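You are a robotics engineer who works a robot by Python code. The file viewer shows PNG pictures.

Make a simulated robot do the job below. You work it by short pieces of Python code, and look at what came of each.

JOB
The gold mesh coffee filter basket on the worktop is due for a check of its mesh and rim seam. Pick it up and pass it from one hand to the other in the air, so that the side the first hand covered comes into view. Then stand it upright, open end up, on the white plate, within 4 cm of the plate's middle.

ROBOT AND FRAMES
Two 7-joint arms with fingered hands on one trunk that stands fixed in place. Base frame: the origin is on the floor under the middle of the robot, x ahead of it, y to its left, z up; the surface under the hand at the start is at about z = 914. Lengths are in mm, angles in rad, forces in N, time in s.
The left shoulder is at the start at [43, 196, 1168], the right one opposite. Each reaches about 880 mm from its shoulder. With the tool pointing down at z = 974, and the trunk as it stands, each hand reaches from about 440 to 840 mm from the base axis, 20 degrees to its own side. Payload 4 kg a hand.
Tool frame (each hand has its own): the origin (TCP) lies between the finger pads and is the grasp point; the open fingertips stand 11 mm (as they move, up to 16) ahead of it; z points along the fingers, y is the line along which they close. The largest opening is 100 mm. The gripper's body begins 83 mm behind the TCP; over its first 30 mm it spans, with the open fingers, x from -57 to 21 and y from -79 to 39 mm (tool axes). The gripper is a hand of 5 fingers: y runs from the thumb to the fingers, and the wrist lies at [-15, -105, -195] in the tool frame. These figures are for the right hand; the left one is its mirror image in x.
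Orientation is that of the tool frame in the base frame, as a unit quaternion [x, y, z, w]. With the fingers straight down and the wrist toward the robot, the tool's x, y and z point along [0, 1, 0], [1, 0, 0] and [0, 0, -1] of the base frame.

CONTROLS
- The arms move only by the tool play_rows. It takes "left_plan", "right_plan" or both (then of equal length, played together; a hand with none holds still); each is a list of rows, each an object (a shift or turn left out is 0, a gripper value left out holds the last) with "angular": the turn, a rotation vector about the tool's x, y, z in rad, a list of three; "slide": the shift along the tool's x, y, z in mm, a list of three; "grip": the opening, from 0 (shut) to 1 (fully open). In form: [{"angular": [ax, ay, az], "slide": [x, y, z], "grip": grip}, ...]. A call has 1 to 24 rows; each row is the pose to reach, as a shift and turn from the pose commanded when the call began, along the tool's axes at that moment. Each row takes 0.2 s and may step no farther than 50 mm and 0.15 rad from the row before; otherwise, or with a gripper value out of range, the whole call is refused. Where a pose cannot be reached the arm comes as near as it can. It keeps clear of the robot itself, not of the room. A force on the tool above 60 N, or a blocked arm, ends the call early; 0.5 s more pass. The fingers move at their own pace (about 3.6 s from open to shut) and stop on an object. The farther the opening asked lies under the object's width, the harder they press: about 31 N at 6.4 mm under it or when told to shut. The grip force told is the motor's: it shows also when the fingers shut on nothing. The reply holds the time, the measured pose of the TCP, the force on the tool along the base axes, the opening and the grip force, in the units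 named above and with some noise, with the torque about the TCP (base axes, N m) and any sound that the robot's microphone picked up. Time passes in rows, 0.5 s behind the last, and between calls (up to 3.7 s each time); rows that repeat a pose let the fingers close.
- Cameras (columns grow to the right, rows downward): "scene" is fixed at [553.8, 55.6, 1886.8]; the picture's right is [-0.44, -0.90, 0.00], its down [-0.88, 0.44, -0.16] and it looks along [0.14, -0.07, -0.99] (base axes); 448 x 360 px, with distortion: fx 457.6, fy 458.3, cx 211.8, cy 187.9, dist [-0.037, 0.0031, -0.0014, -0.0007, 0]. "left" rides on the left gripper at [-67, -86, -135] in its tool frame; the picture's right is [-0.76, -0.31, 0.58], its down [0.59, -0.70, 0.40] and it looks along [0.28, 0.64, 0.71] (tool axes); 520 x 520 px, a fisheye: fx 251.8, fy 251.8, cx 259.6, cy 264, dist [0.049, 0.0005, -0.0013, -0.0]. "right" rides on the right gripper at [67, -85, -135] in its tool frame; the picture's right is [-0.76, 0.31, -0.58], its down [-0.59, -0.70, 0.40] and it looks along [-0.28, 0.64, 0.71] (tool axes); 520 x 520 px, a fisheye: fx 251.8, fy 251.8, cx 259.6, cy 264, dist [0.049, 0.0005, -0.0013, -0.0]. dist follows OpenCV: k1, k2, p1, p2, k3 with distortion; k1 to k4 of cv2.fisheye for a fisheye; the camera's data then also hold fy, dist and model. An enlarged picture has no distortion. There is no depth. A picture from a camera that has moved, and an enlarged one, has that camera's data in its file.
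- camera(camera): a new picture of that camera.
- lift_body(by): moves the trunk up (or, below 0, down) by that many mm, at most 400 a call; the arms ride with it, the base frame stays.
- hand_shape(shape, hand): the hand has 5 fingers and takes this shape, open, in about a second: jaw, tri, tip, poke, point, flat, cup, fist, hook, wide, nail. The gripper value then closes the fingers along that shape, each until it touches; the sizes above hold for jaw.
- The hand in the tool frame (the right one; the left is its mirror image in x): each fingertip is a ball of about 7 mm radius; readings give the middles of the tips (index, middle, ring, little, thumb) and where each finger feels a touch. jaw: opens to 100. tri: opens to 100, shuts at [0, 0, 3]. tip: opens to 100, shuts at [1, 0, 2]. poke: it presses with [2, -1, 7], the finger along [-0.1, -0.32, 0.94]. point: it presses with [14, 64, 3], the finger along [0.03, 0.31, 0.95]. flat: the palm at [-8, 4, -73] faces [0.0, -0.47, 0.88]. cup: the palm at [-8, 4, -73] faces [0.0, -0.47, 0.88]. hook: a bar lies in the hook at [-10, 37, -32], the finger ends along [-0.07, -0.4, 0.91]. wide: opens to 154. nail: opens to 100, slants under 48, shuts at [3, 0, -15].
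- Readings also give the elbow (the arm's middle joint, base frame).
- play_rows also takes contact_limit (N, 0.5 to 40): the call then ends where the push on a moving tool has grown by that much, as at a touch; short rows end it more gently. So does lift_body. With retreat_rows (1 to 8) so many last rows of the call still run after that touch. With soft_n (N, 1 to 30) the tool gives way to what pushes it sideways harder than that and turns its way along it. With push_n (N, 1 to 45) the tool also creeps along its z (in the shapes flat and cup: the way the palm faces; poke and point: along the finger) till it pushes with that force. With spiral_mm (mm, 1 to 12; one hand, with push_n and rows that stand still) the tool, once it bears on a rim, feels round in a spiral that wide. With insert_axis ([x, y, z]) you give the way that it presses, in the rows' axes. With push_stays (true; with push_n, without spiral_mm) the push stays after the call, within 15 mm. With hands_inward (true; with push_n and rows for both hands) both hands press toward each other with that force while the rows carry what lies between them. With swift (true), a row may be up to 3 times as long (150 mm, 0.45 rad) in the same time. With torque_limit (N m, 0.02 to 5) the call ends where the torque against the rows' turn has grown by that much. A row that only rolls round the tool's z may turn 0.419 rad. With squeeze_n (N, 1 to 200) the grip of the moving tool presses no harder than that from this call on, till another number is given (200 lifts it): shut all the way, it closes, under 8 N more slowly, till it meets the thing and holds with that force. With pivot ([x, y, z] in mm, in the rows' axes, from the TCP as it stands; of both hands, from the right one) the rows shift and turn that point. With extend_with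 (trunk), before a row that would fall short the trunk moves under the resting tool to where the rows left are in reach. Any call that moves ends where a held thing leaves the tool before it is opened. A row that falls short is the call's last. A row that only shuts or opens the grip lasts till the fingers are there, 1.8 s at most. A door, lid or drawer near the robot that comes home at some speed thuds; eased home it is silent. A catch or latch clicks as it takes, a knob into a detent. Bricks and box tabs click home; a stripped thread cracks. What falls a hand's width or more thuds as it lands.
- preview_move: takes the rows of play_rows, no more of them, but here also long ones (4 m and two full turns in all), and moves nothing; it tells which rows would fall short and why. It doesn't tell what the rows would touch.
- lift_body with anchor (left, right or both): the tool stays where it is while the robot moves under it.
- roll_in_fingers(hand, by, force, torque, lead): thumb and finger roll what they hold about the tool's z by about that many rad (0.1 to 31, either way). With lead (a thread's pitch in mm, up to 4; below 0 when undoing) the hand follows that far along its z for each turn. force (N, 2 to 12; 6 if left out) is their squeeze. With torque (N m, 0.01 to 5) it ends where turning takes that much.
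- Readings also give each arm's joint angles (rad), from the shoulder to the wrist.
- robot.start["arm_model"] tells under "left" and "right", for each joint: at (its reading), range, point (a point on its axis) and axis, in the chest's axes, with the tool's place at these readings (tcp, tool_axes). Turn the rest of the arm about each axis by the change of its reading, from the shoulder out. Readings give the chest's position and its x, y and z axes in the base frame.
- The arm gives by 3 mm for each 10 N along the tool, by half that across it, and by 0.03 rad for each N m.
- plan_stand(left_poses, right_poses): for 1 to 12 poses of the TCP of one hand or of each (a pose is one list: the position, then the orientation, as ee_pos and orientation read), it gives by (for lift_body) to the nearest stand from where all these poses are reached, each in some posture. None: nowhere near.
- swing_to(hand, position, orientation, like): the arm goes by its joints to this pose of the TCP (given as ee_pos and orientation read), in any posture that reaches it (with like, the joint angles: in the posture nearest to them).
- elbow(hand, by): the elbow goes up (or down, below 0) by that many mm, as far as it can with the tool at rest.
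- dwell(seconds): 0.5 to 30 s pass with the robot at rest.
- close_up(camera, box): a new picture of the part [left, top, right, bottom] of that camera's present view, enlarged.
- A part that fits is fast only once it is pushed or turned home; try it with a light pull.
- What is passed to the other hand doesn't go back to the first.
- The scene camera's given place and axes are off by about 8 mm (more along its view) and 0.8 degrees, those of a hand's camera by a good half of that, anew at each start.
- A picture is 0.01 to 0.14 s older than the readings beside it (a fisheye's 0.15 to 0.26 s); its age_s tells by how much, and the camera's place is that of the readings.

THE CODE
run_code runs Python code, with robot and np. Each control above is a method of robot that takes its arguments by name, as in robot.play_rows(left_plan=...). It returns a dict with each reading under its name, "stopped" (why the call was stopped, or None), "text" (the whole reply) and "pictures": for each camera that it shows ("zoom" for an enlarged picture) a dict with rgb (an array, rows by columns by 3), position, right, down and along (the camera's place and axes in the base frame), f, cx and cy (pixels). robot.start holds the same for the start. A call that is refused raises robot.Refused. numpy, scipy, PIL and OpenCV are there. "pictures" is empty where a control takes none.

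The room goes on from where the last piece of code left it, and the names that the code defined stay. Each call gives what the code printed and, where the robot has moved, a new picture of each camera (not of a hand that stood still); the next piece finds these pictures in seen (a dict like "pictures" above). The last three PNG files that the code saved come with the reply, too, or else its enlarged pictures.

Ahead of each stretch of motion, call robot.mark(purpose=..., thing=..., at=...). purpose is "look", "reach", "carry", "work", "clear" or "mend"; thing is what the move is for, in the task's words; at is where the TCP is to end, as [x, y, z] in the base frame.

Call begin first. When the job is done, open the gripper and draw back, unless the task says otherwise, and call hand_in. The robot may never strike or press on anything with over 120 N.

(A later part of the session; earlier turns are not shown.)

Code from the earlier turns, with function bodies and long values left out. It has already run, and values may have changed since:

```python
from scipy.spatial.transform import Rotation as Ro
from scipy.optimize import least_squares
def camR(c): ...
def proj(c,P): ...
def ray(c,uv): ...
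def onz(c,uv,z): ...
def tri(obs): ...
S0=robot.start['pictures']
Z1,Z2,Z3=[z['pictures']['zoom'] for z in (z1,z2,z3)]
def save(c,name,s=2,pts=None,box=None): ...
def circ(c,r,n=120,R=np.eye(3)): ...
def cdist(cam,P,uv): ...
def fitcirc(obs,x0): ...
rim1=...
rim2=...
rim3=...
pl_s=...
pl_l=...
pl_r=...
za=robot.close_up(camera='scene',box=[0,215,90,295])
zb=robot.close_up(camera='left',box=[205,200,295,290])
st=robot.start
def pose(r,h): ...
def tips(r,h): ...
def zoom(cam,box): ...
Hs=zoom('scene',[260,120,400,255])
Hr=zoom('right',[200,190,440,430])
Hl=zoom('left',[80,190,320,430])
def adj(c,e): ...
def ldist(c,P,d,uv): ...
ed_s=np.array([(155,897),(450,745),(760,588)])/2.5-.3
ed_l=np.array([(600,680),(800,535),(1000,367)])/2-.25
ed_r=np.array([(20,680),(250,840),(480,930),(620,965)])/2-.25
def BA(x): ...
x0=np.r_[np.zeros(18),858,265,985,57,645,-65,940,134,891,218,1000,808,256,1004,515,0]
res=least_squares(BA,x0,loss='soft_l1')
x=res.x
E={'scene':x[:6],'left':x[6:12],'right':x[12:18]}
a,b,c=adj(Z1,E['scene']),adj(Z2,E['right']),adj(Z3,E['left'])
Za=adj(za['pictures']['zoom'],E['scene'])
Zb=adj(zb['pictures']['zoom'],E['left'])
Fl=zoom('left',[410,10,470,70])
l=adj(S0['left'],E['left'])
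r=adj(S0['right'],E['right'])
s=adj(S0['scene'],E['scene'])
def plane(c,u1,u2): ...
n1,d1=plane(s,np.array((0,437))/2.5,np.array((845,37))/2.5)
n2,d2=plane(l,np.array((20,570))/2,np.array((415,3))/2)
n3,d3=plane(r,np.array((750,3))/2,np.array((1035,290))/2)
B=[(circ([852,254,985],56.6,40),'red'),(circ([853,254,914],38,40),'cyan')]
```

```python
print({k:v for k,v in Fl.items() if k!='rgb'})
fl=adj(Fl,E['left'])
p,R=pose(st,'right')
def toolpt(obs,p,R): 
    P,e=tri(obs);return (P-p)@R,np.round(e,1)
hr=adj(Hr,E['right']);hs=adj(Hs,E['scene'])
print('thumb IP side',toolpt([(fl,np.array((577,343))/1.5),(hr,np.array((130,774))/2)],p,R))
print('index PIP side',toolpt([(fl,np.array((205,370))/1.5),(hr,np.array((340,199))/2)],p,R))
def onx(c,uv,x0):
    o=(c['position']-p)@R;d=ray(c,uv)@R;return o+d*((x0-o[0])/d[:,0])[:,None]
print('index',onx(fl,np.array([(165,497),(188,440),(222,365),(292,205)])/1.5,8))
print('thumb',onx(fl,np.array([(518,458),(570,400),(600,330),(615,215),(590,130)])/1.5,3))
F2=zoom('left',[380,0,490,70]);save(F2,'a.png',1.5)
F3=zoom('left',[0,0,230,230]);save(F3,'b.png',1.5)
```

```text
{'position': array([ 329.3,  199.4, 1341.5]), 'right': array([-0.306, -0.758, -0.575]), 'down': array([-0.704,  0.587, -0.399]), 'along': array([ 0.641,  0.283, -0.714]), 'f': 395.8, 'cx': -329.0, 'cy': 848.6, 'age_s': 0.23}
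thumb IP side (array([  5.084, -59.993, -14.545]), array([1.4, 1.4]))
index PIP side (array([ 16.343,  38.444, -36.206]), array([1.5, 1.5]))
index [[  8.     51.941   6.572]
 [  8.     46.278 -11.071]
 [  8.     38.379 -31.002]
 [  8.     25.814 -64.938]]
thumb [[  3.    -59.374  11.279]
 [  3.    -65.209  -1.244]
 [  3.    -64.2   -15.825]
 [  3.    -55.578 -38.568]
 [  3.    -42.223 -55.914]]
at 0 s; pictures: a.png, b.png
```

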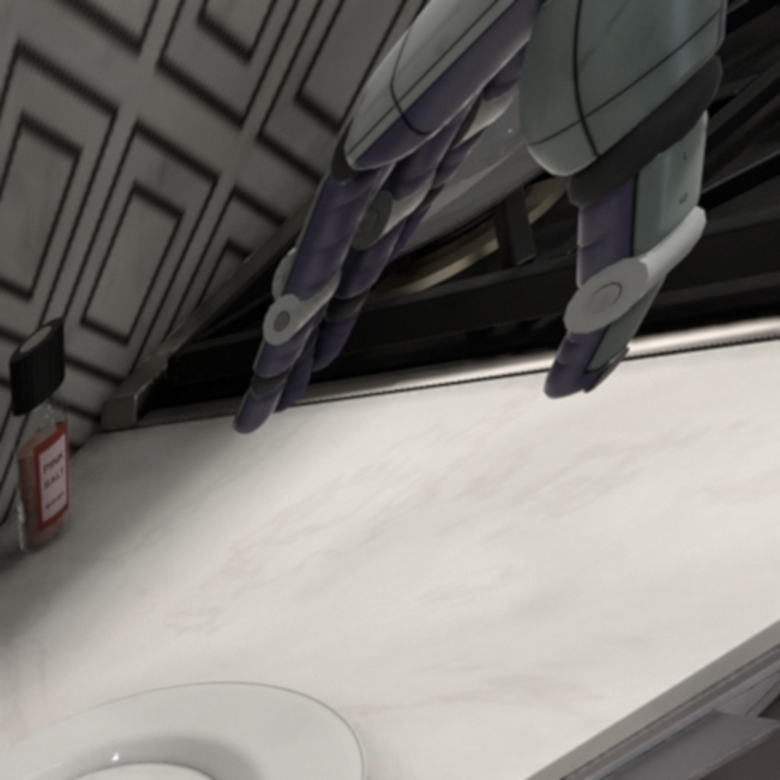

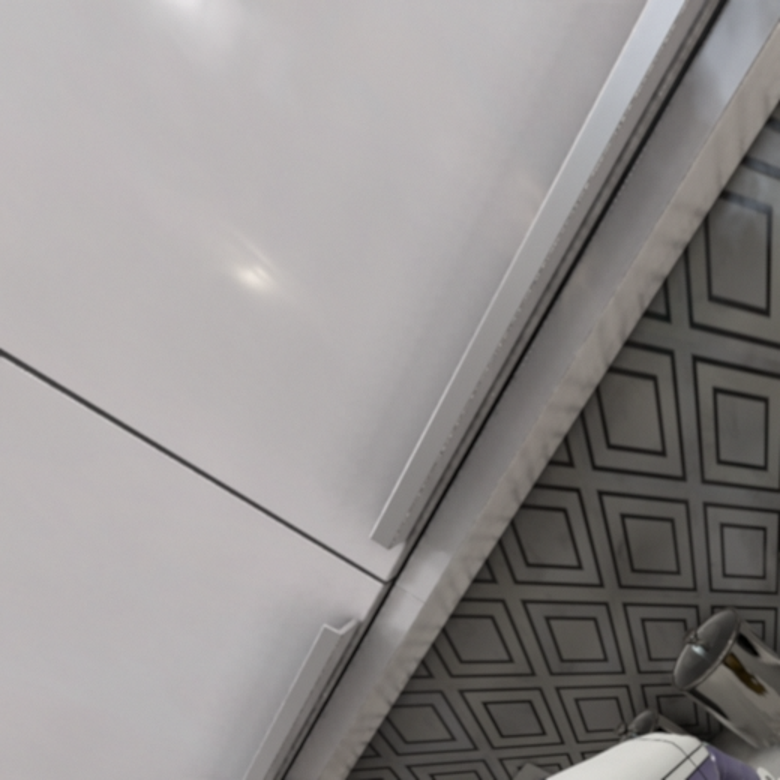

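```python
AM=st['arm_model']
def chest(r): return np.array(r['chest position']),np.array(r['chest axes']).T
def fk(h,q,r=None,allp=False):
    m=AM[h];R=np.eye(3);t=np.zeros(3);pts=[]
    for i in range(7):
        p=np.array(m['point'][i]);a=np.array(m['axis'][i]);a=a/np.linalg.norm(a)
        pts.append(R@p+t)
        Ri=Ro.from_rotvec(a*(q[i]-m['at'][i])).as_matrix()
        t=t+R@(p-Ri@p);R=R@Ri
    cp,cR=chest(r or st)
    P=cp+cR@(R@np.array(m['tcp'])+t);RR=cR@R@np.array(m['tool_axes']).T
    return (P,RR,cp+np.array(pts)@cR.T) if allp else (P,RR)
def ik(h,P,R,q0,r=None):
    rg=np.array(AM[h]['range']);q0=np.clip(q0,rg[:,0]+.011,rg[:,1]-.011)
    def f(q):
        p,RR=fk(h,q,r);return np.r_[p-P,300*Ro.from_matrix(RR@R.T).as_rotvec(),1.5*(q-q0)]
    s=least_squares(f,q0,bounds=(rg[:,0]+.01,rg[:,1]-.01));return s.x,np.linalg.norm(s.fun[:6])
for h in ('left','right'): print(fk(h,st[h+'_joint angles'])[0],st[h+'_ee_pos'])
RR_,RB_,HB=56.6,38,71
def pinch(az,tilt,lean,depth,thumb_in=False,yaw=0):
    # pose relative to rim centre (upright basket)
    a=np.radians(az);o=np.array([np.cos(a),np.sin(a),0]);up=np.array([0,0,1.]);t=np.radians(tilt)
    P=o*(RR_-0.5-(RR_-RB_)*depth/HB)-up*depth
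    o=Ro.from_euler('z',yaw,degrees=True).apply(o)
    z=-(up*np.cos(t)+o*np.sin(t));y=(o*np.cos(t)-up*np.sin(t))*(1 if thumb_in else -1)
    R=np.array([np.cross(y,z),y,z]).T@Ro.from_euler('y',lean,degrees=True).as_matrix()
    return P,R
def row(p0,R0,P,R,g=None):
    d={'slide':(R0.T@(P-p0)).tolist(),'angular':Ro.from_matrix(R0.T@R).as_rotvec().tolist()}
    if g is not None:d['grip']=float(g)
    return d
C0=np.array([852,254,985.])
pL,RL=pose(st,'left');pR,RRt=pose(st,'right')
for az in (120,130,140):
  for lean in (0,15,25):
    P,R=pinch(az,18,lean,18);P=P+C0
    q,e=ik('left',P,R,np.array(st['left_joint angles']))
    print(az,lean,P,'wrist',P+R@[15,-105,-195],'cam',P+R@[-67,-86,-135],q,round(e,1))
    print('   ',robot.preview_move(left_plan=[row(pL,RL,P,R)])['text'])
P,R=pinch(120,18,0,18);print(robot.plan_stand(left_poses=[list(P+C0)+list(Ro.from_matrix(R).as_quat())]))
```

```text
[ 413.949  264.327 1208.201] [415.4, 264.2, 1206.4]
[ 600.206 -170.107 1117.802] [600.9, -170.0, 1116.5]
120 0 [826.308 298.5   967.   ] wrist [ 759.239  444.668 1120.009] cam [ 706.53   371.961 1068.817] [ 1.496  0.382 -0.64   0.185  1.623 -1.213 -1.439] 78.8
    left hand would fall short: row 1 (row 1: the arm is stretched; short by 87.0 mm and 0.192 rad; no clear posture reaches the last pose from here; with extend_with the robot looks for a place from which the rows are in reach)
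left fingertips at the last pose, as now bent (base frame): [[847.0, 251.0, 986.0], [863.0, 257.0, 983.0], [878.0, 266.0, 987.0], [885.0, 283.0, 1005.0], [799.0, 346.0, 948.0]]
120 15 [826.308 298.5   967.   ] wrist [ 715.515  418.438 1117.382] cam [ 681.638  349.761 1047.95 ] [ 1.484  0.362 -0.572  0.186  1.545 -1.072 -1.58 ] 39.5
    left hand would fall short: row 1 (row 1: the arm is stretched; short by 44.0 mm and 0.105 rad; no clear posture reaches the last pose from here; with extend_with the robot looks for a place from which the rows are in reach)
left fingertips at the last pose, as now bent (base frame): [[847.0, 251.0, 985.0], [863.0, 258.0, 986.0], [876.0, 267.0, 994.0], [877.0, 282.0, 1015.0], [799.0, 347.0, 948.0]]
120 25 [826.308 298.5   967.   ] wrist [ 688.495  399.567 1108.662] cam [ 668.886  335.611 1029.858] [ 1.467  0.348 -0.525  0.188  1.514 -0.968 -1.686] 14.5
    left hand would fall short: row 1 (row 1: the arm is stretched; short by 15.0 mm and 0.035 rad; the last pose is in reach with the trunk moved by -100.0 mm; with extend_with the robot looks for a place from which the rows are in reach)
left fingertips at the last pose, as now bent (base frame): [[848.0, 251.0, 984.0], [863.0, 259.0, 988.0], [873.0, 267.0, 998.0], [871.0, 281.0, 1021.0], [800.0, 347.0, 948.0]]
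130 0 [818.971 293.363 967.   ] wrist [ 727.539  425.663 1120.009] cam [ 688.256  344.909 1068.817] [ 1.491  0.369 -0.599  0.185  1.555 -1.123 -1.318] 50.0
    left hand would fall short: row 1 (row 1: the arm is stretched; short by 56.0 mm and 0.105 rad; no clear posture reaches the last pose from here; with extend_with the robot looks for a place from which the rows are in reach)
left fingertips at the last pose, as now bent (base frame): [[848.0, 250.0, 986.0], [863.0, 259.0, 983.0], [875.0, 270.0, 987.0], [880.0, 288.0, 1005.0], [784.0, 336.0, 948.0]]
130 15 [818.971 293.363 967.   ] wrist [ 689.034  392.239 1117.382] cam [ 667.597  318.723 1047.95 ] [ 1.483  0.342 -0.569  0.189  1.473 -0.971 -1.431] 12.3
    left hand would fall short: row 1 (row 1: the arm is stretched; short by 13.0 mm and 0.017 rad; the last pose is in reach with the trunk moved by -100.0 mm; with extend_with the robot looks for a place from which the rows are in reach)
left fingertips at the last pose, as now bent (base frame): [[848.0, 250.0, 985.0], [862.0, 260.0, 986.0], [873.0, 271.0, 994.0], [872.0, 286.0, 1015.0], [784.0, 336.0, 948.0]]
130 25 [818.971 293.363 967.   ] wrist [ 665.702  368.963 1108.662] cam [ 657.496  302.574 1029.858] [ 1.313  0.448 -0.632  0.589  1.384 -0.835 -1.235] 0.1
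    every row is in reach
left fingertips at the last pose, as now bent (base frame): [[848.0, 250.0, 984.0], [862.0, 260.0, 988.0], [871.0, 271.0, 998.0], [866.0, 284.0, 1021.0], [785.0, 336.0, 948.0]]
140 0 [812.637 287.029 967.   ] wrist [ 699.621  401.443 1120.009] cam [ 674.958  315.094 1068.817] [ 1.489  0.35  -0.584  0.187  1.484 -1.027 -1.177] 22.5
    left hand would fall short: row 1 (row 1: the arm is stretched; short by 26.0 mm and 0.035 rad; the last pose is in reach with the trunk moved by -150.0 mm; with extend_with the robot looks for a place from which the rows are in reach)
left fingertips at the last pose, as now bent (base frame): [[848.0, 250.0, 986.0], [862.0, 261.0, 983.0], [872.0, 274.0, 987.0], [873.0, 293.0, 1005.0], [771.0, 323.0, 948.0]]
140 15 [812.637 287.029 967.   ] wrist [ 667.505  361.84  1117.382] cam [ 659.16   285.719 1047.95 ] [ 1.332  0.452 -0.683  0.603  1.337 -0.856 -0.958] 0.1
    every row is in reach
left fingertips at the last pose, as now bent (base frame): [[849.0, 249.0, 985.0], [861.0, 262.0, 986.0], [870.0, 275.0, 994.0], [866.0, 289.0, 1015.0], [771.0, 323.0, 948.0]]
140 25 [812.637 287.029 967.   ] wrist [ 648.569  334.866 1108.662] cam [ 652.016  268.06  1029.858] [ 1.268  0.555 -0.849  0.869  1.19  -0.696 -0.712] 0.1
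    every row is in reach
left fingertips at the last pose, as now bent (base frame): [[849.0, 250.0, 984.0], [861.0, 262.0, 988.0], [868.0, 274.0, 998.0], [861.0, 286.0, 1021.0], [771.0, 324.0, 948.0]]
{'stopped': None, 'text': 'by: None', 'by': None, 'pictures': {}}
at 0 s; pictures: scene
```

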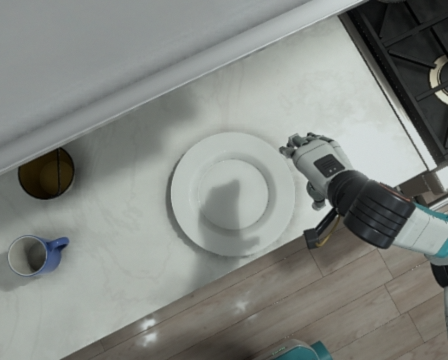

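```python
def seg(a,b,ra,rb=None,n=None):
    a=np.array(a,float);b=np.array(b,float);rb=ra if rb is None else rb
    n=n or max(2,int(np.linalg.norm(b-a)/(0.6*min(ra,rb)))+1);t=np.linspace(0,1,n)[:,None]
    return np.c_[a+(b-a)*t,ra+(rb-ra)*t]
def knee(m,t,l1,l2):
    m=np.array(m,float);t=np.array(t,float);d=t-m;L=min(np.linalg.norm(d),l1+l2-.01);u=d/np.linalg.norm(d)
    a=(l1*l1-l2*l2+L*L)/(2*L);n=np.array([0,u[2],-u[1]]);n/=np.linalg.norm(n)
    return m+u*a+n*np.sqrt(max(l1*l1-a*a,0))
def handmodel(h,width,others='curl'):
    w=width/2;G={}
    T={'index':((10,18,-78),(6,7+w,2),48,38),'middle':((-10,22,-78),(-11,7+w,4),50,43)}
    if others=='curl': T.update(ring=((-28,20,-80),(-28,-25,-45),50,40),little=((-46,12,-85),(-44,-22,-55),45,35))
    elif others=='open': T.update(ring=((-28,20,-80),(-28,58,0),50,40),little=((-46,12,-85),(-43,54,-21),45,35))
    elif others=='jaw': T.update(ring=((-28,20,-80),(-27,8+w,0),50,40),little=((-46,12,-85),(-43,9+w,-13),45,35))
    else: T.update(ring=((-28,20,-80),others[0],50,40),little=((-46,12,-85),others[1],45,35))
    for k,(m,t,l1,l2) in T.items():
        kn=knee(m,t,l1,l2);G[k]=np.r_[seg(m,kn,10,9),seg(kn,t,9,7)]
    mcp=(0,-30-.45*w,-42);ip=(0,-18-.85*w,-13)
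    G['thumb']=np.r_[seg(mcp,ip,12,9),seg(ip,(0,-8-w,3),9,8)]
    G['palm']=np.concatenate([seg((0,-28,-90),mcp,22,17)]+[seg((x,18,-84),(x*.7-4,-40,-118),17,20) for x in (7,-9,-25,-41)])
    G['wrist']=seg((-15,-56,-130),(-15,-105,-195),38,56)
    G['cam']=np.r_[seg((20,-75,-145),(67,-88,-140),8),[[70,-91,-142,21]]]
    if h=='left':
        for k in G:G[k]=G[k]*[-1,1,1,1]
    return G
def place(G,P,R): return {k:np.c_[P+v[:,:3]@R.T,v[:,3]] for k,v in G.items()}
def gap(A,B):
    best=(1e9,)
    for k,a in A.items():
        for j,b in B.items():
            d=(np.linalg.norm(a[:,None,:3]-b[None,:,:3],axis=2)-a[:,None,3]-b[None,:,3]).min()
            if d<best[0]:best=(round(float(d),1),k,j)
    return best
bp=np.array([(799,273,985),(799.3,243.3,999),(886.7,210.4,999),(905,234,985)])-C0
BAIL={'bail':np.concatenate([seg(bp[i],bp[i+1],2.2) for i in range(3)])}
RIM={'rim':np.c_[circ([0,0,0],RR_,150),np.full(150,2.2)]}
MUG={'mug':np.concatenate([np.c_[circ([708,348,z],37,60),np.full(60,3)] for z in (1008,995,980,960,940)]),'mh':np.r_[seg((707,308,992),(707,285,988),7),seg((707,285,988),(707,278,964),7)]}
PL,RLg=pinch(138,20,15,18)
for o in ('curl','open','jaw'):
    H=place(handmodel('left',34,o),PL,RLg)
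    print(o,'bail',gap(H,BAIL),'rim',gap({k:H[k] for k in('ring','little')},RIM),gap({k:H[k] for k in('index','middle','thumb')},RIM),'mug',gap(place(handmodel('left',34,o),PL+C0,RLg),MUG))
for o in ('curl','open'):
  HL=place(handmodel('left',2,o),PL,RLg)
  for tin in (False,True):
    for az in (0,15):
      for tilt in (20,30):
        for lean in (0,-15):
            P,R=pinch(az,tilt,lean,18,tin);H=place(handmodel('right',28,o),P,R)
            print(o,tin,az,tilt,lean,gap(H,HL),gap(H,BAIL),gap({k:H[k] for k in('ring','little')},RIM))
```

```text
curl bail (14.1, 'index', 'bail') rim (9.6, 'ring', 'rim') (17.3, 'index', 'rim') mug (8.1, 'palm', 'mug')
open bail (14.1, 'index', 'bail') rim (21.6, 'ring', 'rim') (17.3, 'index', 'rim') mug (8.1, 'palm', 'mug')
jaw bail (14.1, 'index', 'bail') rim (4.8, 'little', 'rim') (17.3, 'index', 'rim') mug (8.1, 'palm', 'mug')
curl False 0 20 0 (25.7, 'middle', 'middle') (16.0, 'index', 'bail') (3.8, 'ring', 'rim')
curl False 0 20 -15 (29.4, 'middle', 'middle') (13.5, 'index', 'bail') (9.6, 'ring', 'rim')
curl False 0 30 0 (34.1, 'middle', 'middle') (13.5, 'index', 'bail') (4.6, 'ring', 'rim')
curl False 0 30 -15 (37.0, 'middle', 'middle') (11.1, 'index', 'bail') (9.6, 'ring', 'rim')
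curl False 15 20 0 (21.3, 'middle', 'middle') (20.7, 'index', 'bail') (3.8, 'ring', 'rim')
curl False 15 20 -15 (26.2, 'middle', 'middle') (17.4, 'index', 'bail') (9.6, 'ring', 'rim')
curl False 15 30 0 (29.3, 'middle', 'middle') (19.4, 'index', 'bail') (4.7, 'ring', 'rim')
curl False 15 30 -15 (32.9, 'middle', 'middle') (16.3, 'index', 'bail') (9.6, 'ring', 'rim')
curl True 0 20 0 (31.1, 'palm', 'middle') (8.5, 'ring', 'bail') (9.3, 'ring', 'rim')
curl True 0 20 -15 (27.3, 'palm', 'middle') (13.3, 'ring', 'bail') (12.5, 'ring', 'rim')
curl True 0 30 0 (40.2, 'palm', 'middle') (11.3, 'ring', 'bail') (11.4, 'ring', 'rim')
curl True 0 30 -15 (36.5, 'palm', 'middle') (15.5, 'ring', 'bail') (14.3, 'ring', 'rim')
curl True 15 20 0 (27.5, 'palm', 'middle') (13.1, 'ring', 'bail') (9.3, 'ring', 'rim')
curl True 15 20 -15 (22.5, 'palm', 'middle') (21.8, 'ring', 'bail') (12.5, 'ring', 'rim')
curl True 15 30 0 (36.2, 'palm', 'middle') (16.0, 'ring', 'bail') (11.4, 'ring', 'rim')
curl True 15 30 -15 (31.5, 'palm', 'middle') (24.5, 'ring', 'bail') (14.3, 'ring', 'rim')
open False 0 20 0 (-10.2, 'ring', 'ring') (16.0, 'index', 'bail') (14.8, 'little', 'rim')
open False 0 20 -15 (-15.0, 'ring', 'ring') (13.5, 'index', 'bail') (21.6, 'ring', 'rim')
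open False 0 30 0 (-9.6, 'ring', 'ring') (13.5, 'index', 'bail') (20.1, 'little', 'rim')
open False 0 30 -15 (-12.2, 'ring', 'ring') (11.1, 'index', 'bail') (24.7, 'ring', 'rim')
open False 15 20 0 (-12.1, 'ring', 'little') (20.7, 'index', 'bail') (14.8, 'little', 'rim')
open False 15 20 -15 (-16.0, 'ring', 'ring') (17.4, 'index', 'bail') (21.6, 'ring', 'rim')
open False 15 30 0 (-13.0, 'ring', 'little') (19.4, 'index', 'bail') (20.1, 'little', 'rim')
open False 15 30 -15 (-12.6, 'ring', 'ring') (16.3, 'index', 'bail') (24.7, 'ring', 'rim')
open True 0 20 0 (5.5, 'thumb', 'ring') (20.9, 'thumb', 'bail') (44.3, 'ring', 'rim')
open True 0 20 -15 (1.0, 'thumb', 'ring') (22.0, 'thumb', 'bail') (45.1, 'ring', 'rim')
open True 0 30 0 (7.8, 'thumb', 'ring') (18.5, 'thumb', 'bail') (47.2, 'ring', 'rim')
open True 0 30 -15 (4.9, 'thumb', 'ring') (19.7, 'thumb', 'bail') (48.0, 'ring', 'rim')
open True 15 20 0 (-1.3, 'thumb', 'ring') (26.6, 'thumb', 'bail') (44.4, 'ring', 'rim')
open True 15 20 -15 (-5.8, 'thumb', 'ring') (27.9, 'thumb', 'bail') (45.1, 'ring', 'rim')
open True 15 30 0 (0.8, 'thumb', 'ring') (25.2, 'thumb', 'bail') (47.3, 'ring', 'rim')
open True 15 30 -15 (-2.1, 'thumb', 'ring') (26.4, 'thumb', 'bail') (48.0, 'ring', 'rim')
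at 0 s; pictures: none, as the robot has not moved
```

```python
def Rz(d): return Ro.from_euler('z',d,degrees=True).as_matrix()
PRg,RRg=pinch(3,22,-15,18)
for CH,yw in (([610,20,1110],-70),([620,30,1100],-62),([600,0,1100],-70)):
    CH=np.array(CH,float);Y=Rz(yw)
    lp=[row(pL,RL,C0+PL+[-10,10,70],RLg),row(pL,RL,C0+PL,RLg),row(pL,RL,C0+PL+[0,0,110],RLg),row(pL,RL,CH+Y@PL,Y@RLg,0),row(pL,RL,CH+Y@PL,Y@RLg,0)]
    rp=[row(pR,RRt,pR,RRt)]*3+[row(pR,RRt,CH+Y@PRg-Y@RRg[:,2]*90,Y@RRg,.28),row(pR,RRt,CH+Y@PRg,Y@RRg,.28)]
    print(CH,yw,robot.preview_move(left_plan=lp,right_plan=rp)['text'])
    print(ik('left',CH+Y@PL,Y@RLg,np.array([1.33,.45,-.68,.6,1.33,-.85,-.95])),ik('right',CH+Y@PRg,Y@RRg,np.array(st['right_joint angles'])))
    print('place',ik('right',np.array([646,-73,993])+Y@PRg,Y@RRg,np.array(st['right_joint angles'])))
```

```text
[ 610.   20. 1110.] -70 every row is in reach
left fingertips at the last pose, as now bent (base frame): [[603.0, 22.0, 1111.0], [619.0, 14.0, 1112.0], [634.0, 10.0, 1120.0], [647.0, 19.0, 1141.0], [649.0, 118.0, 1071.0]]
right fingertips at the last pose, as now bent (base frame): [[604.0, 19.0, 1111.0], [620.0, 27.0, 1113.0], [635.0, 30.0, 1120.0], [648.0, 22.0, 1141.0], [651.0, -75.0, 1068.0]]
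(array([ 1.403,  0.331, -0.619,  0.911,  1.805, -1.707, -1.397]), np.float64(0.008747123978691864)) (array([ 1.342,  0.128, -0.289,  0.879,  1.487, -1.824, -1.379]), np.float64(0.049254815072998996))
place (array([ 1.465,  0.168, -0.27 ,  0.208,  1.342, -1.813, -1.969]), np.float64(2.091682629360485))
[ 620.   30. 1100.] -62 right hand would fall short: row 4 (row 4: the arm is stretched; short by 3.0 mm and 0.052 rad; another posture of the arm reaches the last pose; with extend_with the robot looks for a place from which the rows are in reach)
left fingertips at the last pose, as now bent (base frame): [[613.0, 32.0, 1101.0], [630.0, 26.0, 1102.0], [645.0, 24.0, 1110.0], [657.0, 34.0, 1131.0], [645.0, 132.0, 1061.0]]
right fingertips at the last pose, as now bent (base frame): [[614.0, 28.0, 1101.0], [629.0, 38.0, 1103.0], [643.0, 44.0, 1110.0], [658.0, 37.0, 1131.0], [674.0, -58.0, 1058.0]]
(array([ 1.335,  0.415, -0.632,  1.066,  1.796, -1.579, -1.28 ]), np.float64(0.0068387093963163895)) (array([ 1.588,  0.009, -0.273,  0.295,  1.379, -1.878, -1.761]), np.float64(0.42758500628577695))
place (array([ 1.483,  0.152, -0.313,  0.186,  1.354, -1.872, -2.049]), np.float64(24.983221496937684))
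[ 600.    0. 1100.] -70 every row is in reach
left fingertips at the last pose, as now bent (base frame): [[594.0, 2.0, 1101.0], [609.0, -6.0, 1102.0], [624.0, -10.0, 1110.0], [637.0, -1.0, 1131.0], [639.0, 98.0, 1061.0]]
right fingertips at the last pose, as now bent (base frame): [[594.0, -1.0, 1101.0], [610.0, 7.0, 1103.0], [625.0, 10.0, 1110.0], [638.0, 2.0, 1131.0], [641.0, -95.0, 1058.0]]
(array([ 1.359,  0.336, -0.641,  1.006,  1.814, -1.654, -1.349]), np.float64(0.007388597530821105)) (array([ 1.285,  0.172, -0.275,  0.967,  1.51 , -1.846, -1.358]), np.float64(0.04171347838169572))
place (array([ 1.465,  0.168, -0.27 ,  0.208,  1.342, -1.813, -1.969]), np.float64(2.091682629360485))
at 0 s; pictures: scene
```

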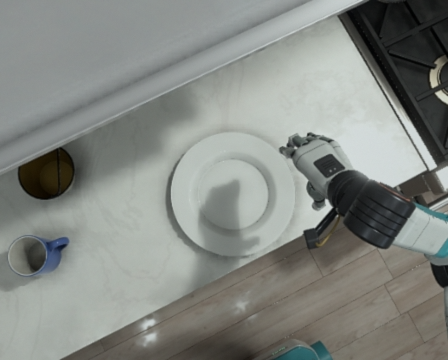

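```python
robot.mark(purpose='reach',thing='gold mesh coffee filter basket',at=(C0+PL).tolist())
cur=robot.hand_shape(shape='tri',hand='left');print(cur['text'])
```

```text
t: 0.9
left_ee_pos: [415.3, 264.2, 1206.4]
left_orientation: [0.707, 0.707, -0.001, -0.001]
left_wrist_force: [-0.6, 1.0, 0.3]
left_torque: [-0.01, 0.0, 0.01]
left_width: 100.0
left_grasp_force: 0.2
left_shape: tri
left_fingertips: [[-8.2, 54.1, 0.3], [9.2, 56.8, 4.8], [23.4, -16.0, -35.0], [34.8, -14.0, -43.1], [0.4, -58.0, 3.2]]
left_joint angles: [1.545, 1.061, -0.579, 2.166, 1.447, -2.011, 0.902]
left_elbow: [227.7, 485.1, 1173.7]
right_ee_pos: [600.9, -170.1, 1116.5]
right_orientation: [0.707, 0.707, 0.0, 0.0]
right_wrist_force: [-0.2, -0.3, -0.7]
right_torque: [-0.03, 0.02, 0.02]
right_width: 100.0
right_grasp_force: 0.0
right_shape: jaw
right_fingertips: [[6.7, 54.9, -0.5], [-11.3, 57.1, 4.4], [-28.1, 57.0, 0.4], [-43.0, 53.0, -21.3], [0.8, -58.0, 2.5]]
right_joint angles: [1.347, 0.565, -0.681, 1.73, 0.829, -1.864, 0.689]
right_elbow: [337.6, -360.9, 1101.6]
trunk travel left (down, up): [-367.0, 380.0]
chest position: [23.3, -0.7, 1171.1]
chest axes: [[0.9971, -0.0002, -0.0764], [0.0002, 1.0, 0.0], [0.0764, 0.0, 0.9971]]
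at 1 s; pictures: scene
```

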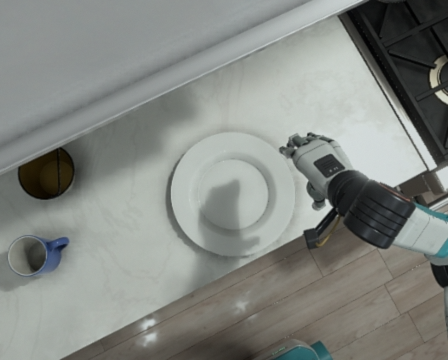

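```python
OTH=((-23.4,-16,-35),(-34.8,-14,-43))
def bez(P,s):
    P=[np.array(p,float) for p in P]
    while len(P)>1:P=[a*(1-s)+b*s for a,b in zip(P[:-1],P[1:])]
    return P[0]
def ease(t,a=.28):
    v=1/(1-a)
    return v*t*t/(2*a) if t<a else (1-v*(1-t)**2/(2*a) if t>1-a else v*(t-a/2))
def path(p0,R0,via,R1,n,rs=(0,1)):
    P=[p0]+list(via);ss=np.linspace(0,1,300);Q=np.array([bez(P,s) for s in ss])
    L=np.r_[0,np.cumsum(np.linalg.norm(np.diff(Q,axis=0),axis=1))];L=L/L[-1]
    w=Ro.from_matrix(R0.T@R1).as_rotvec();out=[]
    for i in range(1,n+1):
        u=ease(i/n);ur=ease(np.clip((i/n-rs[0])/(rs[1]-rs[0]),0,1))
        out.append((bez(P,np.interp(u,L,ss)),R0@Ro.from_rotvec(w*ur).as_matrix()))
    return out
def rows(p0,R0,poses,g=None): return [row(p0,R0,P,R,g) for P,R in poses]
def steps(p0,R0,poses):
    a=[(p0,R0)]+poses
    return max(np.linalg.norm(b[0]-c[0]) for b,c in zip(a,a[1:])),max(Ro.from_matrix(b[1].T@c[1]).magnitude() for b,c in zip(a,a[1:]))
PL,RLg=pinch(140,19,15,18)
pre=C0+PL+np.array([-9,8,56])
p0,R0=pose(cur,'left')
ps=path(p0,R0,[[740,280,1170],pre],RLg,15);print(steps(p0,R0,ps))
print([gap(place(handmodel('left',40,OTH),P,R),MUG)[0] for P,R in ps])
pv=robot.preview_move(left_plan=rows(p0,R0,ps,.3));print(pv['text'])
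if 'every row' in pv['text']:
    robot.mark(purpose='reach',thing='gold mesh coffee filter basket',at=(C0+PL).tolist())
    cur=robot.play_rows(left_plan=rows(p0,R0,ps,.3));print(cur['text'],pre)
```

```text
(np.float64(41.579216035450834), 0.07170672017446714)
[293.7, 281.8, 262.4, 236.6, 208.0, 182.2, 159.9, 138.1, 110.2, 84.8, 59.3, 40.7, 32.0, 27.2, 25.8]
every row is in reach
left fingertips at the last pose, as now bent (base frame): [[838.0, 256.0, 1040.0], [851.0, 269.0, 1042.0], [790.0, 325.0, 1057.0], [795.0, 333.0, 1068.0], [762.0, 331.0, 1003.0]]
t: 5.0
left_ee_pos: [803.0, 297.7, 1024.9]
left_orientation: [0.876, 0.435, 0.185, 0.096]
left_wrist_force: [-0.2, 0.4, 0.4]
left_torque: [0.04, 0.0, 0.03]
left_width: 28.9
left_grasp_force: 0.1
left_shape: tri
left_fingertips: [[-7.7, 21.0, 4.4], [9.1, 22.4, 3.3], [23.8, -17.5, -41.1], [33.4, -15.1, -49.2], [-0.1, -23.6, 2.2]]
left_joint angles: [1.381, 0.534, -0.728, 0.742, 1.342, -0.922, -0.827]
left_elbow: [342.1, 351.8, 1108.3]
right_ee_pos: [601.1, -170.1, 1116.5]
right_orientation: [0.707, 0.707, -0.001, -0.001]
right_wrist_force: [0.1, -1.1, -0.3]
right_torque: [-0.03, 0.01, -0.03]
right_width: 100.0
right_grasp_force: 0.1
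right_shape: jaw
right_fingertips: [[6.7, 54.9, -0.5], [-11.3, 57.1, 4.4], [-28.1, 57.0, 0.4], [-43.0, 53.0, -21.3], [0.8, -58.0, 2.5]]
right_joint angles: [1.349, 0.565, -0.681, 1.728, 0.829, -1.864, 0.689]
right_elbow: [334.3, -363.9, 1103.4]
left joints allow a turn about the tool's z of: [0.175, -2.094]
trunk travel left (down, up): [-367.0, 380.0]
chest position: [23.3, -0.6, 1171.1]
chest axes: [[0.9971, -0.0003, -0.0765], [0.0003, 1.0, -0.0001], [0.0765, 0.0, 0.9971]] [ 803.637  295.029 1023.   ]
at 5 s; pictures: scene, left
```

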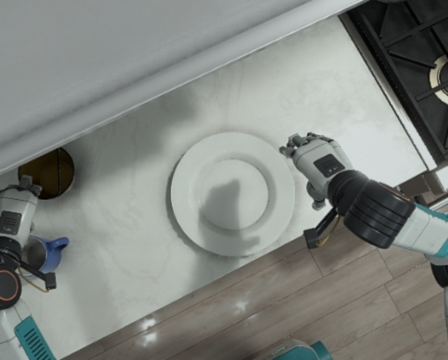

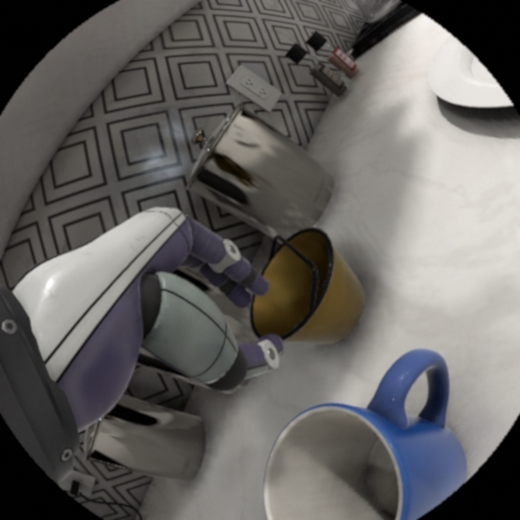

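```python
L1=zoom('left',[225,205,385,365]);R1=zoom('right',[0,0,130,130]);S1=zoom('scene',[0,135,110,295]);L1full=seen['left']
B=[(circ(C0,56.6,40),'red'),(circ([852,254,914],38,40),'cyan'),(bp+C0,'lime'),(tips(cur,'left'),'yellow'),(circ([708,348,1010],39,40),'red')]
save(adj(L1,E['left']),'a.png',2,B);save(adj(R1,E['right']),'b.png',2,B);save(adj(S1,E['scene']),'c.png',2,B)
```

```text
at 5 s; pictures: a.png, b.png, c.png
```

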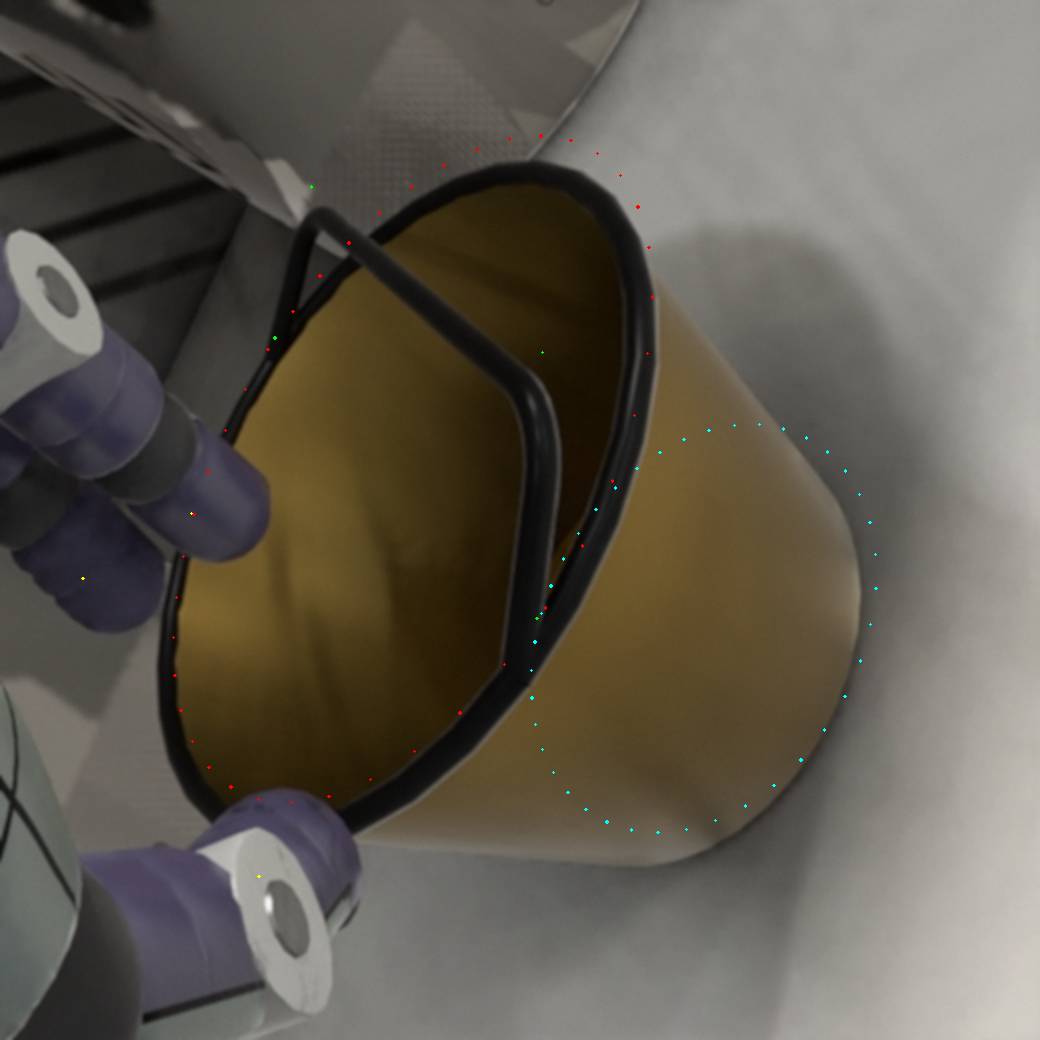

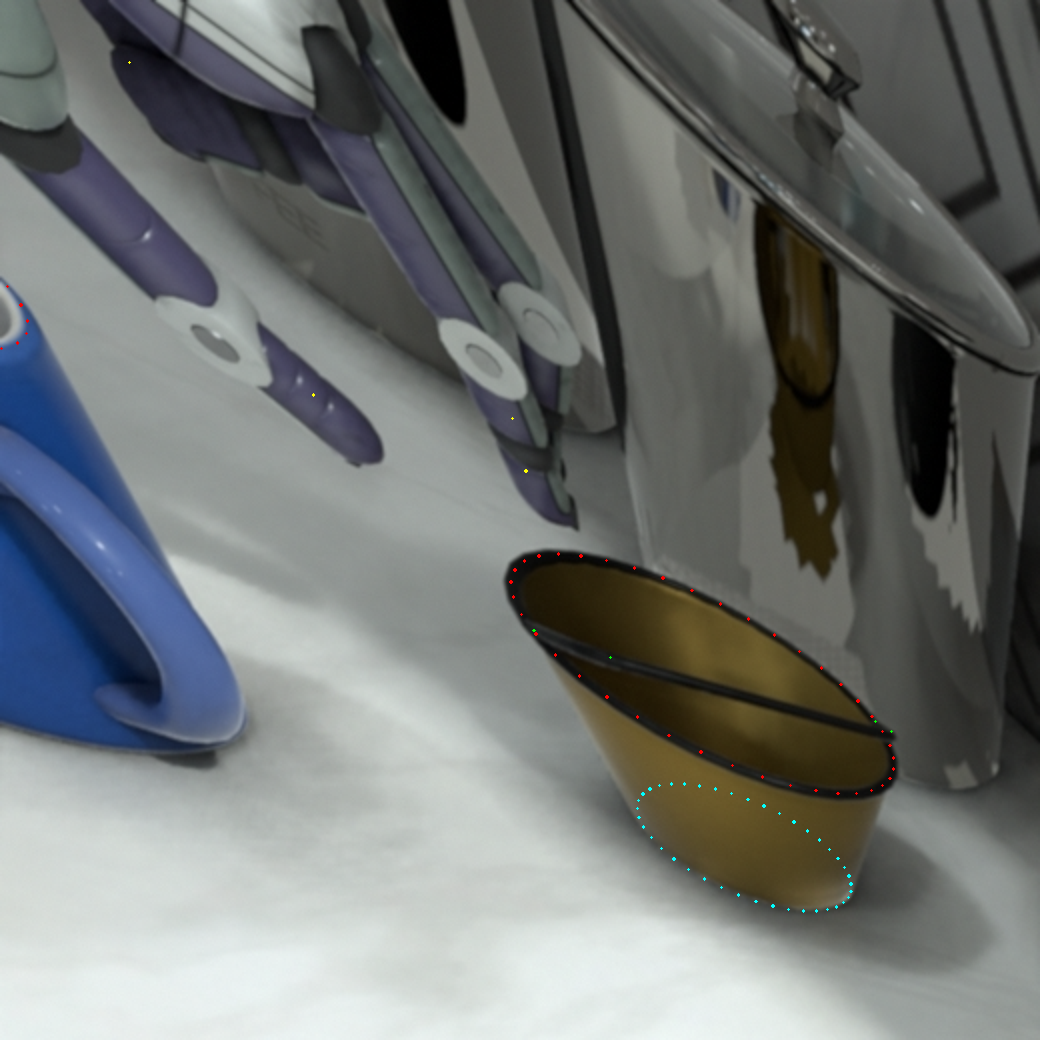

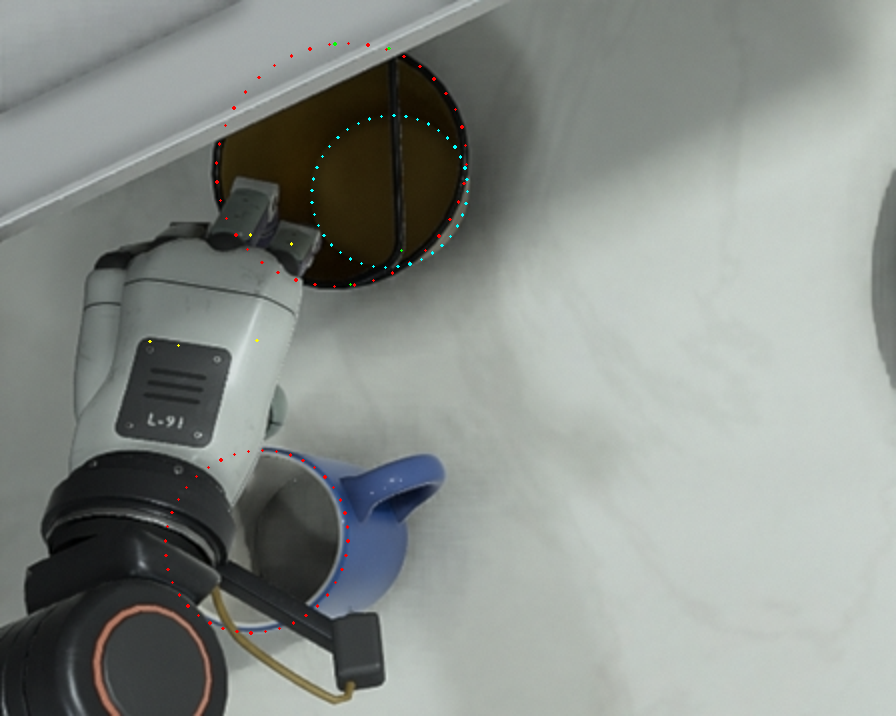

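```python
rimL1=np.array([(530,172),(590,190),(630,250),(641,330),(632,430),(605,520),(570,600),(490,715),(410,785),(355,820),(210,805),(175,730),(166,660),(178,570),(235,425),(260,370),(330,285),(400,220),(470,183)])/2-.25
mugL1=[(266,490),(270,455),(290,422),(325,405),(362,408),(390,432),(402,470),(402,505)]
def fitfix(c,uv,r,x0):
    s=least_squares(lambda x:cdist(c,circ(x,r,240),uv),x0);return s.x,np.sqrt((s.fun**2).mean())
for k in (0,.5,1):
    c=adj(L1,E['left']*k);print(k,fitfix(c,rimL1,56.6,C0),fitcirc([(c,rimL1),(adj(Z3,E['left']*k),rim3)],[852,254,985,56]))
    print('  base',onz(c,np.array([(858,580),(845,680),(800,770),(720,845),(660,864)])/2,914).round(0).tolist(),'foot',onz(c,[(259,338)],985))
    print('  mug',fitfix(adj(L1full,E['left']*k),mugL1,39,[708,348,1010]))
r1=adj(R1,E['right']);p,R=pose(cur,'left')
print(onx(r1,np.array([(365,445),(235,345),(40,165),(555,510),(495,355),(335,120)])/2,-3))
```

```text
0 (array([850.574, 262.602, 988.566]), np.float64(1.826347019069296)) (array([857.7  , 262.235, 986.785,  58.382]), np.float64(2.3924758280026337))
  base [[823.0, 242.0, 914.0], [819.0, 259.0, 914.0], [820.0, 274.0, 914.0], [830.0, 290.0, 914.0], [840.0, 297.0, 914.0]] foot [[801.933 283.064 985.   ]]
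  mug (array([ 711.298,  355.652, 1007.54 ]), np.float64(1.679413577881239))
0.5 (array([851.81 , 260.83 , 985.837]), np.float64(1.3916125721467705)) (array([860.726, 259.315, 981.774,  58.574]), np.float64(1.388244775386222))
  base [[821.0, 242.0, 914.0], [817.0, 258.0, 914.0], [819.0, 274.0, 914.0], [828.0, 289.0, 914.0], [839.0, 296.0, 914.0]] foot [[799.956 281.814 985.   ]]
  mug (array([ 712.339,  354.37 , 1006.264]), np.float64(1.7624179996247025))
1 (array([853.044, 259.068, 983.102]), np.float64(1.1139128749954863)) (array([863.717, 256.405, 976.743,  58.796]), np.float64(0.9397421640538483))
  base [[819.0, 242.0, 914.0], [815.0, 258.0, 914.0], [817.0, 273.0, 914.0], [827.0, 288.0, 914.0], [837.0, 295.0, 914.0]] foot [[798.026 280.559 985.   ]]
  mug (array([ 713.426,  353.077, 1004.937]), np.float64(1.8514244850357893))
[[ -3.    -19.045  10.5  ]
 [ -3.    -32.199  -7.539]
 [ -3.    -42.793 -34.592]
 [ -3.     21.673  18.145]
 [ -3.     30.214 -20.448]
 [ -3.     24.621 -59.17 ]]
at 5 s; pictures: none, as the robot has not moved
```

```python
C0n=np.array([853,260,985.]);M0=np.array([712,354,1008.])
lf=adj(L1full,E['left']*.5);p,R=pose(cur,'left')
pts=[]
for (az,tilt,lean,dep),col in (((140,19,15,18),'red'),((139,14,15,16),'lime'),((139,10,15,16),'yellow')):
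    P,Rg=pinch(az,tilt,lean,dep);P=P+C0n
    m=(circ(M0,40,90)-P)@Rg
    print(col,m[np.argsort(-m[:,1])[:20:3]].round(0).tolist(),ik('left',P,Rg,np.array(cur['left_joint angles'])))
    pts.append((p+m@R.T,col))
print(onx(lf,[(226,393),(205,385),(180,374),(150,357),(262,375)],0))
print(onx(lf,[(240,350),(222,315),(195,288),(165,272)],0))
save(lf,'a.png',3,pts,[60,200,360,480])
```

```text
red [[-1.0, -60.0, -66.0], [4.0, -60.0, -65.0], [-9.0, -60.0, -69.0], [12.0, -62.0, -64.0], [15.0, -63.0, -63.0], [20.0, -65.0, -63.0], [-24.0, -67.0, -75.0]] (array([ 1.337,  0.46 , -0.699,  0.582,  1.389, -0.84 , -0.995]), np.float64(0.01228556248269946))
lime [[-6.0, -64.0, -60.0], [-11.0, -65.0, -61.0], [2.0, -65.0, -58.0], [-19.0, -67.0, -64.0], [10.0, -68.0, -56.0], [-26.0, -70.0, -67.0], [17.0, -72.0, -56.0]] (array([ 1.432,  0.395, -0.728,  0.413,  1.366, -0.904, -1.059]), np.float64(0.03887030492008124))
yellow [[-7.0, -68.0, -55.0], [-12.0, -69.0, -57.0], [1.0, -69.0, -53.0], [-20.0, -70.0, -59.0], [9.0, -72.0, -52.0], [-27.0, -74.0, -62.0], [16.0, -76.0, -51.0]] (array([ 1.53 ,  0.309, -0.742,  0.194,  1.346, -0.925, -1.147]), np.float64(1.489946279001953))
[[  0.    -55.483 -50.174]
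 [  0.    -52.447 -61.079]
 [  0.    -48.967 -72.546]
 [  0.    -44.234 -84.77 ]
 [  0.    -45.06  -18.326]]
[[  0.    -31.714 -30.638]
 [  0.    -11.599 -37.215]
 [  0.      0.207 -54.025]
 [  0.      1.823 -73.238]]
at 5 s; pictures: a.png
```

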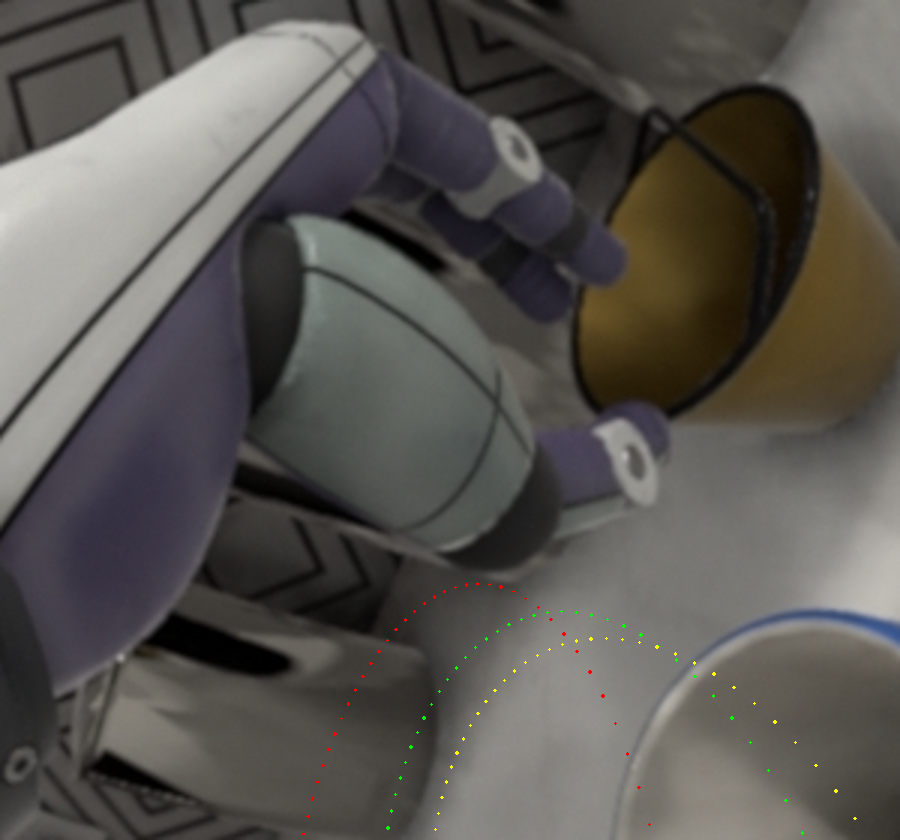

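```python
PL,RLg=pinch(139,14,16,16.5)
p0,R0=pose(cur,'left');tg=C0n+PL
ps=path(p0,R0,[tg],RLg,6,rs=(0,.7));print(steps(p0,R0,ps),tg)
pv=robot.preview_move(left_plan=rows(p0,R0,ps));print(pv['text'])
def brief(r):
    print('t',r['t'],'stopped',r['stopped'])
    for l in r['text'].split('\n'):
        if not l.startswith(('chest axes','trunk','t:')):print(' ',l)
if 'every row' in pv['text']:
    robot.mark(purpose='reach',thing='gold mesh coffee filter basket',at=tg.tolist())
    cur=robot.play_rows(left_plan=rows(p0,R0,ps),contact_limit=4);brief(cur)
    L2=zoom('left',[190,170,440,420]);R2=zoom('right',[0,0,130,130])
    save(L2,'a.png',2);save(R2,'b.png',2)
```

```text
(np.float64(13.326163645094868), 0.03135516044701815) [813.923 293.969 968.5  ]
every row is in reach
left fingertips at the last pose, as now bent (base frame): [[826.0, 273.0, 967.0], [837.0, 286.0, 972.0], [801.0, 319.0, 1009.0], [804.0, 325.0, 1019.0], [798.0, 308.0, 960.0]]
t 8.0 stopped None
  left_ee_pos: [815.5, 294.8, 969.1]
  left_orientation: [0.887, 0.423, 0.179, 0.051]
  left_wrist_force: [0.1, 0.5, -0.1]
  left_torque: [-0.02, 0.05, -0.02]
  left_width: 28.9
  left_grasp_force: 0.2
  left_shape: tri
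  left_fingertips: [[-7.7, 21.0, 4.4], [9.1, 22.4, 3.3], [23.8, -17.5, -41.1], [33.4, -15.1, -49.2], [-0.1, -23.6, 2.2]]
  left_joint angles: [1.407, 0.417, -0.737, 0.49, 1.332, -0.89, -1.009]
  left_elbow: [359.0, 316.8, 1112.7]
  right_ee_pos: [601.2, -168.0, 1116.0]
  right_orientation: [0.706, 0.708, -0.001, -0.001]
  right_wrist_force: [0.0, 0.5, -0.1]
  right_torque: [0.02, -0.03, 0.01]
  right_width: 100.0
  right_grasp_force: 0.0
  right_shape: jaw
  right_fingertips: [[6.7, 54.9, -0.5], [-11.3, 57.1, 4.4], [-28.1, 57.0, 0.4], [-43.0, 53.0, -21.3], [0.8, -58.0, 2.5]]
  right_joint angles: [1.351, 0.562, -0.681, 1.726, 0.827, -1.864, 0.688]
  right_elbow: [336.1, -363.1, 1105.4]
  left joints allow a turn about the tool's z of: [0.0, -1.92]
  chest position: [23.3, -0.5, 1171.1]
at 8 s; pictures: scene, left, a.png, b.png
```

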